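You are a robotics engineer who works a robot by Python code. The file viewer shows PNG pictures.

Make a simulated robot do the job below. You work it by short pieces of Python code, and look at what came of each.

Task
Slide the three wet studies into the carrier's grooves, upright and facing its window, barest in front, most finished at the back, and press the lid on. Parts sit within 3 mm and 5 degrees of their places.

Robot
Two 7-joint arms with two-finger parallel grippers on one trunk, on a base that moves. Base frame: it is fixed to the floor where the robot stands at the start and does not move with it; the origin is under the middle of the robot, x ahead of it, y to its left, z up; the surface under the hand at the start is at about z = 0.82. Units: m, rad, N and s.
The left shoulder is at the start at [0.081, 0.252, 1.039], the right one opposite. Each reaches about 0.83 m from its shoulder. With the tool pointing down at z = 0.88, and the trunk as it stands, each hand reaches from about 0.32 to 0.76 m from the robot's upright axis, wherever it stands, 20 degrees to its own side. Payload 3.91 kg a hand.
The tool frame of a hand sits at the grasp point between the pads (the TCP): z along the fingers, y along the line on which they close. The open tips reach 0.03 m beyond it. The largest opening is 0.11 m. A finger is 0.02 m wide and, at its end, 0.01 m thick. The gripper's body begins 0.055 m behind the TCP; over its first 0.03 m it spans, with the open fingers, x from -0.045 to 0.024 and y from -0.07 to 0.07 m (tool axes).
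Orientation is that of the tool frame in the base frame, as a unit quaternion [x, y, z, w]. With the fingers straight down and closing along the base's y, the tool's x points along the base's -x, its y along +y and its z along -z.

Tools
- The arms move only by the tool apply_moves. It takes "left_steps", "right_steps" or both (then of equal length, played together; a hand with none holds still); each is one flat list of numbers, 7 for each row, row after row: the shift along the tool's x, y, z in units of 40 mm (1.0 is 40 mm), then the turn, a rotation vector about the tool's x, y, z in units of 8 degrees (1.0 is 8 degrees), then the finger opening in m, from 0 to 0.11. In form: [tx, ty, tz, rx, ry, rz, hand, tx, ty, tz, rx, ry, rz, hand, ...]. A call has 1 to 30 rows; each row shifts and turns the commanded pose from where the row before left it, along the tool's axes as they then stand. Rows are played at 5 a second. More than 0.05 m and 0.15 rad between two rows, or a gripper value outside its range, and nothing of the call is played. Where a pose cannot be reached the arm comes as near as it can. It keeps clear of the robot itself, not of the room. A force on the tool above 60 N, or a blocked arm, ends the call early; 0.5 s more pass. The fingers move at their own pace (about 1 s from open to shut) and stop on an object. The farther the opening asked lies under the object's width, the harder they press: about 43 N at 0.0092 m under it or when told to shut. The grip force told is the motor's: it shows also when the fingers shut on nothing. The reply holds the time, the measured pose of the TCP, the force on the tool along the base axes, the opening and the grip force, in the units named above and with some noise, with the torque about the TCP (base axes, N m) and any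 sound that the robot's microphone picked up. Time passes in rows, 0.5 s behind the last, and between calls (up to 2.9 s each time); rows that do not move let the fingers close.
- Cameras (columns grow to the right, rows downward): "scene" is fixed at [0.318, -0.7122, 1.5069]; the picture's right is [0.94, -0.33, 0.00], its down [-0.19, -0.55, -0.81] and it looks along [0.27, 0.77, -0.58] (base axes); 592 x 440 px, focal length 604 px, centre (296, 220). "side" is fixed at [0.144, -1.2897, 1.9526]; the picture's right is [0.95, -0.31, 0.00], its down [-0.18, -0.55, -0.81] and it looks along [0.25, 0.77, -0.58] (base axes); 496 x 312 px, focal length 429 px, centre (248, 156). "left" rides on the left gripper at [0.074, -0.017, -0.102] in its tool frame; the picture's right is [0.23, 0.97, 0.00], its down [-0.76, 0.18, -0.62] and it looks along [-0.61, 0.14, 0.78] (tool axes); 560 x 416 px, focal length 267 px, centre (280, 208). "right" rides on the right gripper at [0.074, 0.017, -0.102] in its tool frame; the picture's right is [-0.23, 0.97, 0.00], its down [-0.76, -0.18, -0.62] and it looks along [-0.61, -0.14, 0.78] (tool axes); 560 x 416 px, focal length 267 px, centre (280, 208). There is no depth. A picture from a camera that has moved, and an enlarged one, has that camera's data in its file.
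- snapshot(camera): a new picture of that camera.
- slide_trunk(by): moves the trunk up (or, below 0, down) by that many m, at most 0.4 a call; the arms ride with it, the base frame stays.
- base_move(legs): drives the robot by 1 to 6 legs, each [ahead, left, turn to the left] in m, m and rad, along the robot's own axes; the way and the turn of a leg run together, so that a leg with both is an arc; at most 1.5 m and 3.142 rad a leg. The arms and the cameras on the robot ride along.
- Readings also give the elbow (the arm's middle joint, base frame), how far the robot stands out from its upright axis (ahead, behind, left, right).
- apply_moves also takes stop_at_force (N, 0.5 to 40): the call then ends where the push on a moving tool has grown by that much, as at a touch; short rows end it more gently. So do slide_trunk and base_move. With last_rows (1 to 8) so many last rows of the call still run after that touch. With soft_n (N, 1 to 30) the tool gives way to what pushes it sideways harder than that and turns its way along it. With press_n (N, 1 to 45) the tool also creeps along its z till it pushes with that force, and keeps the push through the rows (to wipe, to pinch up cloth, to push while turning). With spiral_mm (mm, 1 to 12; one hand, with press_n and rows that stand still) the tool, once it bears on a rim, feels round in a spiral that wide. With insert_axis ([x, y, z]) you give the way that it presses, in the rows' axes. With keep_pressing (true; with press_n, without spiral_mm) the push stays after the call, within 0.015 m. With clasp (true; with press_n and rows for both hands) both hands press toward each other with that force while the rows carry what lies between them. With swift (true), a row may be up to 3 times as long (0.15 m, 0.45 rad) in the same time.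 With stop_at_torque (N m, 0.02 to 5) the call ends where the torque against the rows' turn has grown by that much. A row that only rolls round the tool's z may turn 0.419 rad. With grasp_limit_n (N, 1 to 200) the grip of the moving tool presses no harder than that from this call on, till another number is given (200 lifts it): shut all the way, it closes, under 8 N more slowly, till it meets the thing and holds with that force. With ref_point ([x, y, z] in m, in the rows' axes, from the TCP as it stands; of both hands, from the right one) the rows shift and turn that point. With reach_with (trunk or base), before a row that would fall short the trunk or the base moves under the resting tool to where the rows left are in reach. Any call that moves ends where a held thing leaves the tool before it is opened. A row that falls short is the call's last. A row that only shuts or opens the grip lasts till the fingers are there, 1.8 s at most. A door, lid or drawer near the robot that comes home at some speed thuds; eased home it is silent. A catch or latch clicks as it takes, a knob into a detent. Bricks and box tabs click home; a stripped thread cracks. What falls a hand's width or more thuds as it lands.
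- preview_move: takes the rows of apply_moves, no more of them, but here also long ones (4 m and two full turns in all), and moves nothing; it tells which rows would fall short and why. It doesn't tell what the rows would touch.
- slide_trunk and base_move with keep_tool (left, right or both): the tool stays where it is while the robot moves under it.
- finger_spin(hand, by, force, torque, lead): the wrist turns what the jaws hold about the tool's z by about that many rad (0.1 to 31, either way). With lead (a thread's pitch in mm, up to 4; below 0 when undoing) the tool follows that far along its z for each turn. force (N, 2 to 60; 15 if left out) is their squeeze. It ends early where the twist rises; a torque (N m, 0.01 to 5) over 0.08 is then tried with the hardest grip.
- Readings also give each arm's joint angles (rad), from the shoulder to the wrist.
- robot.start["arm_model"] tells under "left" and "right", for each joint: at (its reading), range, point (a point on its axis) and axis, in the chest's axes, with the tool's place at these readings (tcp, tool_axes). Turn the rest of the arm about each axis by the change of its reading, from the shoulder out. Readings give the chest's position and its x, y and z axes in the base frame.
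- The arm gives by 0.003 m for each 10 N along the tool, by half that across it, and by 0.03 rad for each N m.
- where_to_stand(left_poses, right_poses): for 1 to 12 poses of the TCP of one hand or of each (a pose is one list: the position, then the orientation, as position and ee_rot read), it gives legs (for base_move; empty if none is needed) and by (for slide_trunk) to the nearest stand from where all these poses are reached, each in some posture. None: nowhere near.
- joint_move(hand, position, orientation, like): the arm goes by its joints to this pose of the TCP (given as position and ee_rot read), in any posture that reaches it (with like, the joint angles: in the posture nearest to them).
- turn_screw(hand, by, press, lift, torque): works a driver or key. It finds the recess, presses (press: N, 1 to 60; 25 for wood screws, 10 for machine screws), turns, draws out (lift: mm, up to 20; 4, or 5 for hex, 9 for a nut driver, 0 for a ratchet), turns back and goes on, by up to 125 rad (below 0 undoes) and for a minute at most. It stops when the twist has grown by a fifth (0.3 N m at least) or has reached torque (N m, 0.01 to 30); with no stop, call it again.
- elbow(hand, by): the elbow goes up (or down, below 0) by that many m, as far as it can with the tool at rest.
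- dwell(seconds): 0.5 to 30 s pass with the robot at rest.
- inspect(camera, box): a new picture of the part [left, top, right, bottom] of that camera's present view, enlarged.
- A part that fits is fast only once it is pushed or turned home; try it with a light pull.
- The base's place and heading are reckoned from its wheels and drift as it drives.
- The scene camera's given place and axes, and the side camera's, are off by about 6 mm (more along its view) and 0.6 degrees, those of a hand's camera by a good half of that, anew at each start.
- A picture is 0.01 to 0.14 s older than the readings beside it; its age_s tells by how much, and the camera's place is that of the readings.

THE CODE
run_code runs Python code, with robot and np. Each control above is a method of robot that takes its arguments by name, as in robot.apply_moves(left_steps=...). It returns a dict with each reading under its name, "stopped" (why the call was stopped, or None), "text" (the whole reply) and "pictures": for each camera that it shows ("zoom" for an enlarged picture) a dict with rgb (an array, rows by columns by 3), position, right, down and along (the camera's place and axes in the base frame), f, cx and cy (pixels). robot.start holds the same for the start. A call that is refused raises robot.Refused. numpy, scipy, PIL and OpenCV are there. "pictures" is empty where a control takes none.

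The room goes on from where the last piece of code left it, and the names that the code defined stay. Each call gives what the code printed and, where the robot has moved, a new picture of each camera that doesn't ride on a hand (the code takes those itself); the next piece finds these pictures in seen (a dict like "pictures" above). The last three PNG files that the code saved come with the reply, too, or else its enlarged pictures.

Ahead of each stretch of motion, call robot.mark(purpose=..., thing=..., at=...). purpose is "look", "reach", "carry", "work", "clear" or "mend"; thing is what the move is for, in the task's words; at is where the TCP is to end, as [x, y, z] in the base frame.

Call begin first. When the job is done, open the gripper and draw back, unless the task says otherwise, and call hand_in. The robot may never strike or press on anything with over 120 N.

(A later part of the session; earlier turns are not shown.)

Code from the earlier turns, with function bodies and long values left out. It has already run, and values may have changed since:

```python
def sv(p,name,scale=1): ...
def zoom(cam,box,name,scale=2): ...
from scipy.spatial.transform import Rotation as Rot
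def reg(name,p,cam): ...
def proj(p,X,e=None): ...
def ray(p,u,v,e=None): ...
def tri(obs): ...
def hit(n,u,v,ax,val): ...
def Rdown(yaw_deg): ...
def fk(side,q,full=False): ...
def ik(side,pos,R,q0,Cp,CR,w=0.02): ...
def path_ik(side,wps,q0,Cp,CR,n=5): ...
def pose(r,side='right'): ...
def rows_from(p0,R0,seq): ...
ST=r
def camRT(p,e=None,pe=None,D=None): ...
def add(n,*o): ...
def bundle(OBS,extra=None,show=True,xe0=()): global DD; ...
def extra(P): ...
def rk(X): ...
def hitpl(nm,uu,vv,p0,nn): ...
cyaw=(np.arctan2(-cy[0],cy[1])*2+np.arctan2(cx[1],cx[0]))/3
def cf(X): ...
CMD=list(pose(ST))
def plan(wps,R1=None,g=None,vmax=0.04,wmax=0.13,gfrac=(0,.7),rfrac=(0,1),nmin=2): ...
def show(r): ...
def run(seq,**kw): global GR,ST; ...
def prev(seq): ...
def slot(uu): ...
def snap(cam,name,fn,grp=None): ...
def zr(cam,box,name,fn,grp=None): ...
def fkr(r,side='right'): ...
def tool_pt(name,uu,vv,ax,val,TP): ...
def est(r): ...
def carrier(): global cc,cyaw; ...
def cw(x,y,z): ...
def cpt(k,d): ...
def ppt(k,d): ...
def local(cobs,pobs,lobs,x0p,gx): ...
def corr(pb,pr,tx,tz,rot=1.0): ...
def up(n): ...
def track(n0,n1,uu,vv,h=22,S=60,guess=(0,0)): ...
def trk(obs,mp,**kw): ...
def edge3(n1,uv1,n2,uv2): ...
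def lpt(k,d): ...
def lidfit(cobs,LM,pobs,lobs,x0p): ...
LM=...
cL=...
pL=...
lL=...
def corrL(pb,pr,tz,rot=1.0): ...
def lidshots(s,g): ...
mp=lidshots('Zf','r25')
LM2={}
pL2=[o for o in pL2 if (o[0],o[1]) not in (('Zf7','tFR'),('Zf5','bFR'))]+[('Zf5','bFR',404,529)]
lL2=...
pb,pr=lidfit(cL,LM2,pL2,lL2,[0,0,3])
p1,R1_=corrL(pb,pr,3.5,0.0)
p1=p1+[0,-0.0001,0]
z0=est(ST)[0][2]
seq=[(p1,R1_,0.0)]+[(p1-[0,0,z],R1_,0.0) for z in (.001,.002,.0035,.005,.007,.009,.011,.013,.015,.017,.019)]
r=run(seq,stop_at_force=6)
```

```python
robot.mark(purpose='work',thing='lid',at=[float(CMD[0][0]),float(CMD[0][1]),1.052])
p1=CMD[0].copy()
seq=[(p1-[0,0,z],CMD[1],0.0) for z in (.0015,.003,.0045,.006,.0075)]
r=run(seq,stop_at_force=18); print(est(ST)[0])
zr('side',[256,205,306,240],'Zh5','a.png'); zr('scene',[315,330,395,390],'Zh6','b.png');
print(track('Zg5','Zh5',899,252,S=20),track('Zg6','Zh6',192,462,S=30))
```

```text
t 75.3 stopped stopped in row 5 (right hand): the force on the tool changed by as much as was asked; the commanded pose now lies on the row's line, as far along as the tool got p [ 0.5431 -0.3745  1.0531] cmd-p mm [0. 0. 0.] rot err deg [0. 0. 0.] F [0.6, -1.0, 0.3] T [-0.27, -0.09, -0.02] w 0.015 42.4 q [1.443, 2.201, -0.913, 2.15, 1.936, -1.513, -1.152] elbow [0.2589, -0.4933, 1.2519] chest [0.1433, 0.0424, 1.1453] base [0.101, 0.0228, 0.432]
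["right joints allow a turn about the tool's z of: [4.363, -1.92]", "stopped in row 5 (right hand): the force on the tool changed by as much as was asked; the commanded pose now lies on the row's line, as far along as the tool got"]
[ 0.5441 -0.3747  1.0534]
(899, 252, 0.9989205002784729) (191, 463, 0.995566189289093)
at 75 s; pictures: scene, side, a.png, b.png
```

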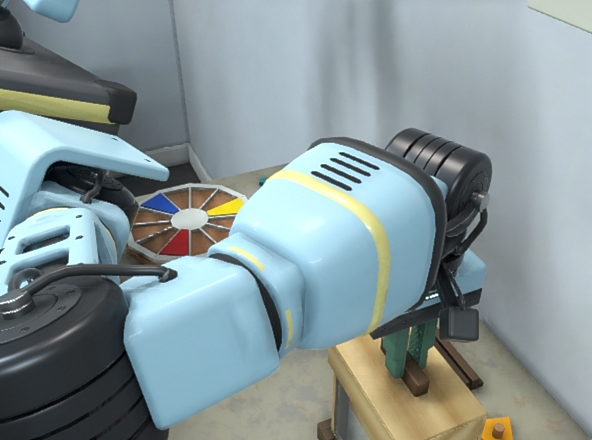

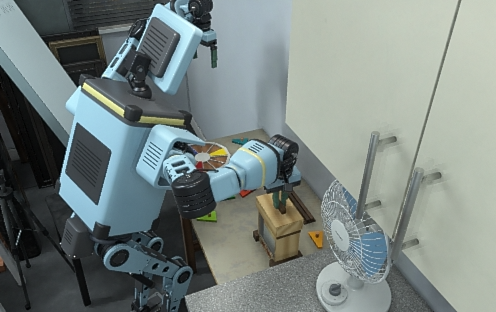

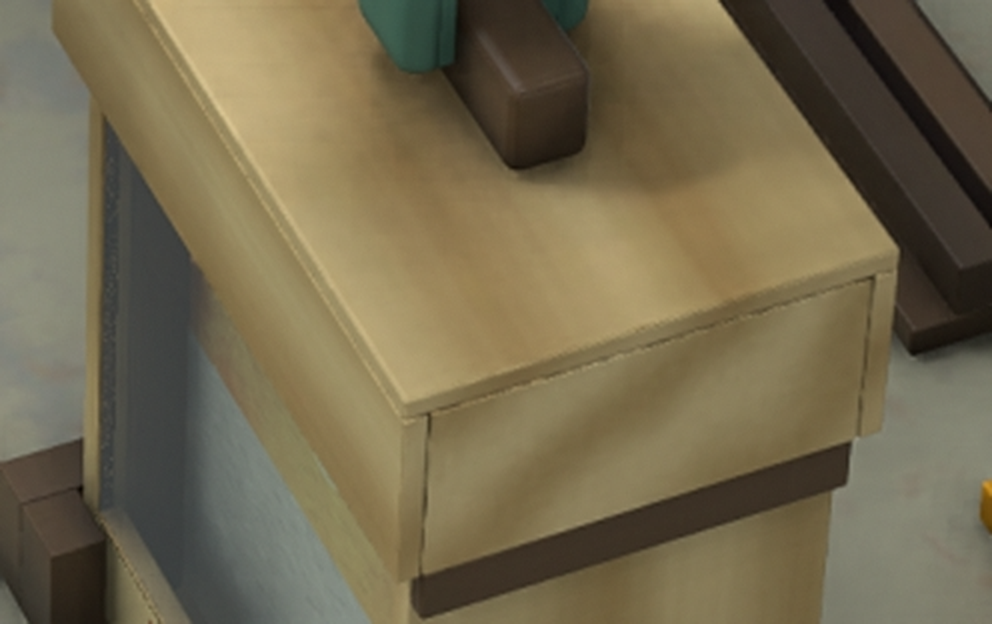

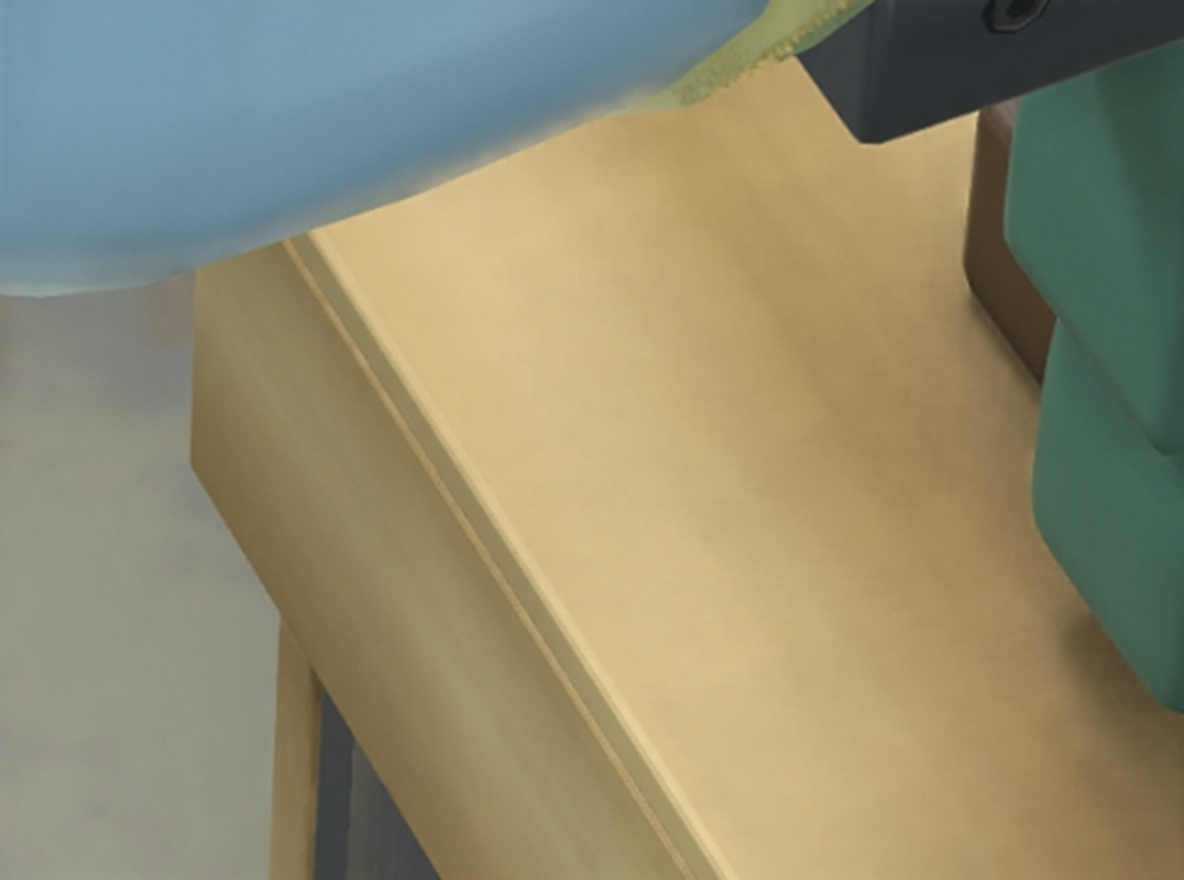

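```python
CMD[0],CMD[1]=est(ST)
end=np.array([0.50,-0.23,1.20])
robot.mark(purpose='clear',thing='lid',at=[float(x) for x in end])
r=run([(CMD[0].copy(),CMD[1],0.035),(CMD[0].copy(),CMD[1],0.035)])
seq=plan([CMD[0]+[0,0,0.08],end],None,0.09,vmax=0.033,gfrac=(0,.8))
r=run(seq)
zr('scene',[300,300,500,440],'Zi1','a.png'); zr('side',[235,185,325,275],'Zi2','b.png'); snap('right','R30','c.png','r30');
```

```text
t 76.1 stopped None p [ 0.5438 -0.3729  1.0527] cmd-p mm [ 0.3 -1.8  0.7] rot err deg [-0.   -0.03 -0.03] F [-0.3, 0.3, 0.0] T [-0.01, 0.0, -0.02] w 0.0353 0.1 q [1.443, 2.203, -0.911, 2.155, 1.937, -1.513, -1.148] elbow [0.2611, -0.4928, 1.2508] chest [0.1434, 0.0423, 1.1454] base [0.101, 0.0227, 0.432]
['right_mean force: [-0.28, -0.18, 0.15]', "right joints allow a turn about the tool's z of: [4.363, -1.92]"]
t 78.5 stopped None p [ 0.4991 -0.2288  1.1998] cmd-p mm [ 0.9 -1.2  0.2] rot err deg [-0.   -0.03  0.05] F [0.0, 1.2, 0.3] T [0.0, -0.02, -0.02] w 0.0901 0.0 q [1.033, 2.224, 0.005, 2.182, 2.4, -1.721, -0.723] elbow [0.3002, -0.4554, 1.3229] chest [0.1435, 0.0422, 1.1454] base [0.101, 0.0227, 0.432]
["right joints allow a turn about the tool's z of: [4.014, -2.443]"]
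at 78 s; pictures: scene, side, a.png, b.png, c.png
```

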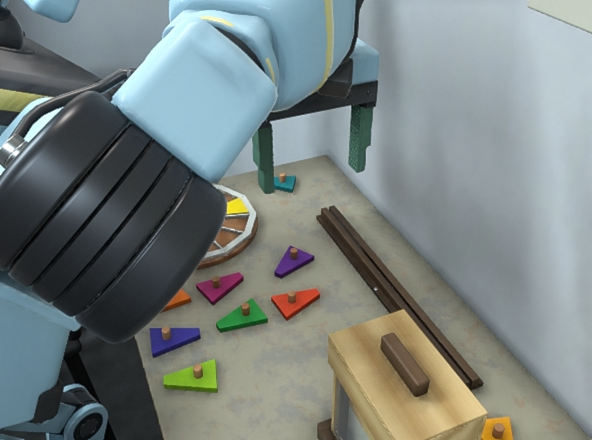

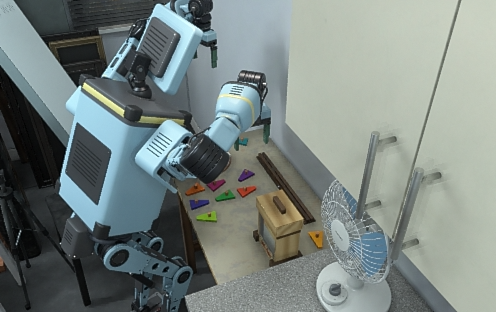

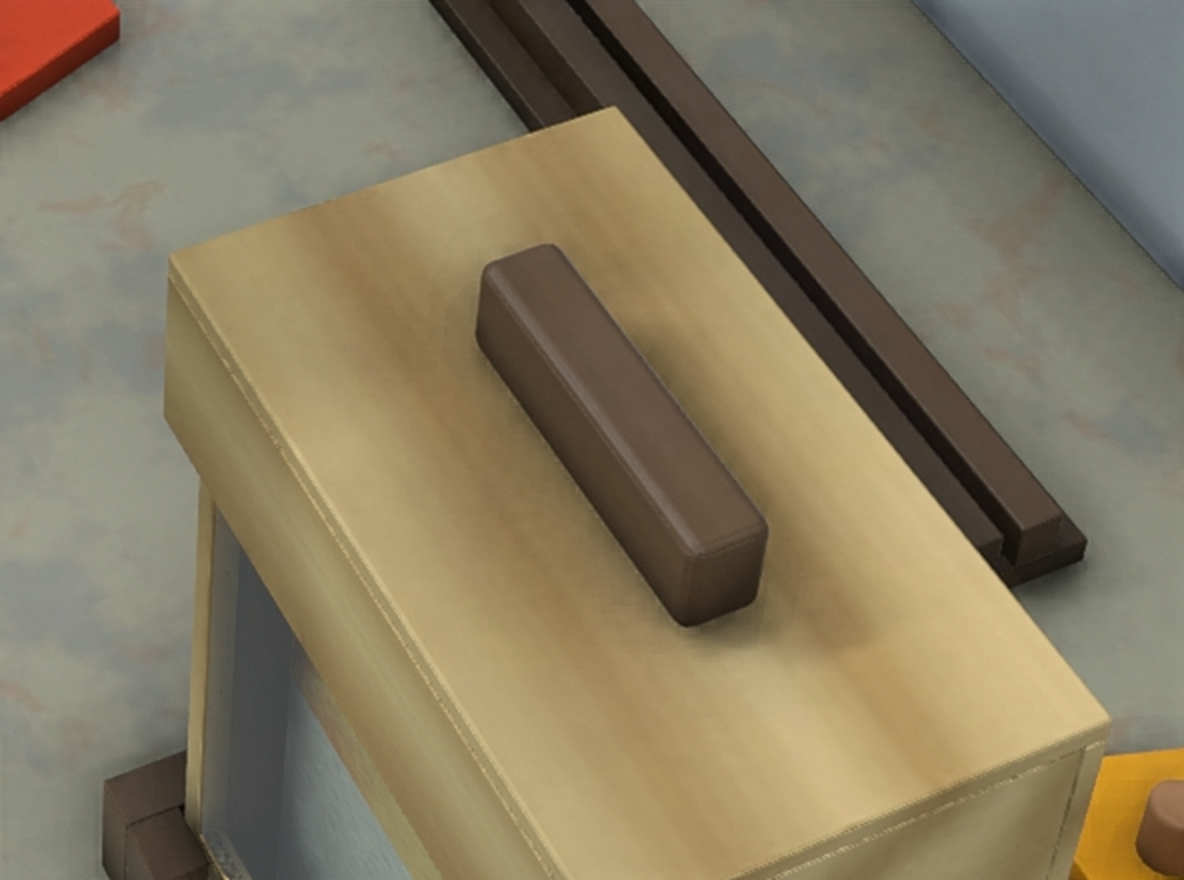

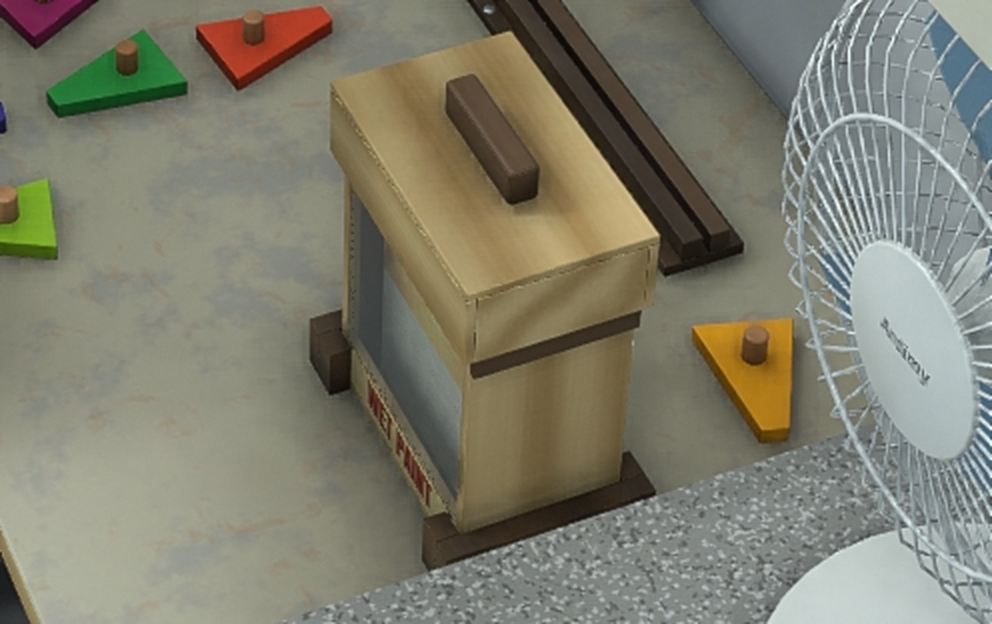

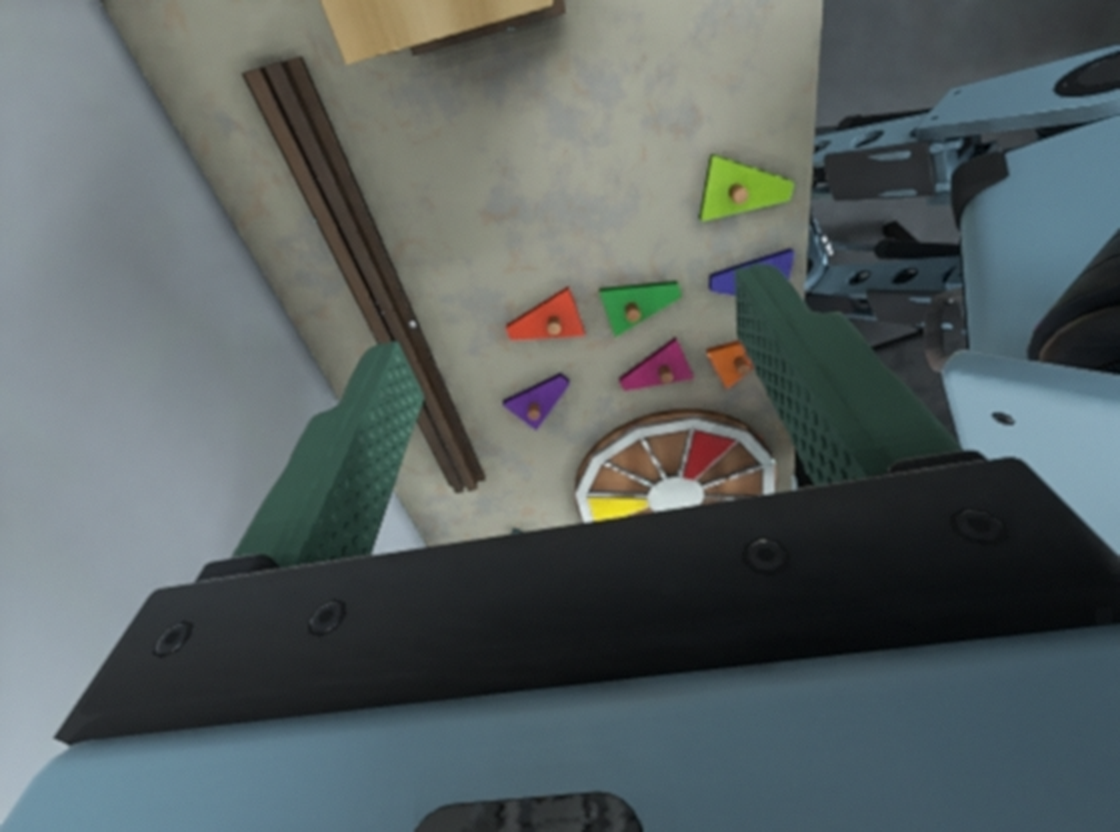

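```python
pz=[('Zi1','tFL',170,256),('Zi1','tBL',615,106),('Zi1','tBR',1111,719),('Zi1','bFL',163,415),('Zi2','tFL',331,83),('Zi2','tBL',511,31),('Zi2','tFR',470,296),('Zi2','tBR',660,237),('Zi2','bBR',652,303),('R30','tBL',346,64)]
pb,pr=lidfit(cL,LM,pz,[],[0,0,-10])
```

```text
dims [41.62 69.71 35.92 63.75 46.97 74.76 43.47] 
bottom centre [ 0.46  0.57 -9.59] +- [0.62 0.88 1.25] rot deg [ 0.43 -0.07  0.34] +- [0.41 0.38 0.26]
{'r18': array([-0.5, -0.4, -1.5,  1.5,  0.4,  0.5]), 'r20': array([-0.1, -1.4, -0.2,  2.2, -1.7,  1.6]), 'r21': array([-0. , -0.3, -0.8,  1.4, -1.7,  1.7]), 'r24': array([-0.8, -1.2, -1.7, -1.5,  0.4,  1.4]), 'r30': array([-0.3, -0.4, -0.1,  0. , -0.1,  0.1]), 'scene': array([-0.4, -0.5,  0.3, -2. , -1.8,  1.9]), 'side': array([ 0. , -0.4, -0.1, -1. , -2.3,  2.6])}
res [-0.3  0.  -0.4  0.1  0.4  0.2  0.4 -0.2  0.2 -0.4 -0.3  0.1 -0.6 -0.1 -0.1 -0.6  0.4  0.7 -0.2  0.4  0.3  0.5  0.2 -0.1 -0.4 -0.2 -0.1  0.  -0.2
 -0.5  0.3  0.3  0.   0.3 -0.7  0.3  0.6 -0.2 -0.2  0.1  0.7 -0.5  0.2 -0.2 -0.4 -0.1 -0.3  0.3 -0.8 -0.1  0.5  0.2  0.5  0.1 -0.2 -0.5 -0.2 -0.1
 -0.5 -0.3  0.5 -0.4 -0.3 -0.3 -1.  -0.2 -0.2 -0.1 -0.6 -0.1 -0.3  0.1  0.7 -1.7 -0.9 -0.5  0.2  0.4 -0.   0.   0.1  0.6 -0.2 -0.1 -0.2  0.5  0.5
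  0.  -0.1  0.   0.9  0.1  0.2 -0.1 -0.6  0.1  0.5 -0.1  0. ]
at 78 s; pictures: none, as the robot has not moved
```

Request:
hand_in()

```text
Handed in.
```

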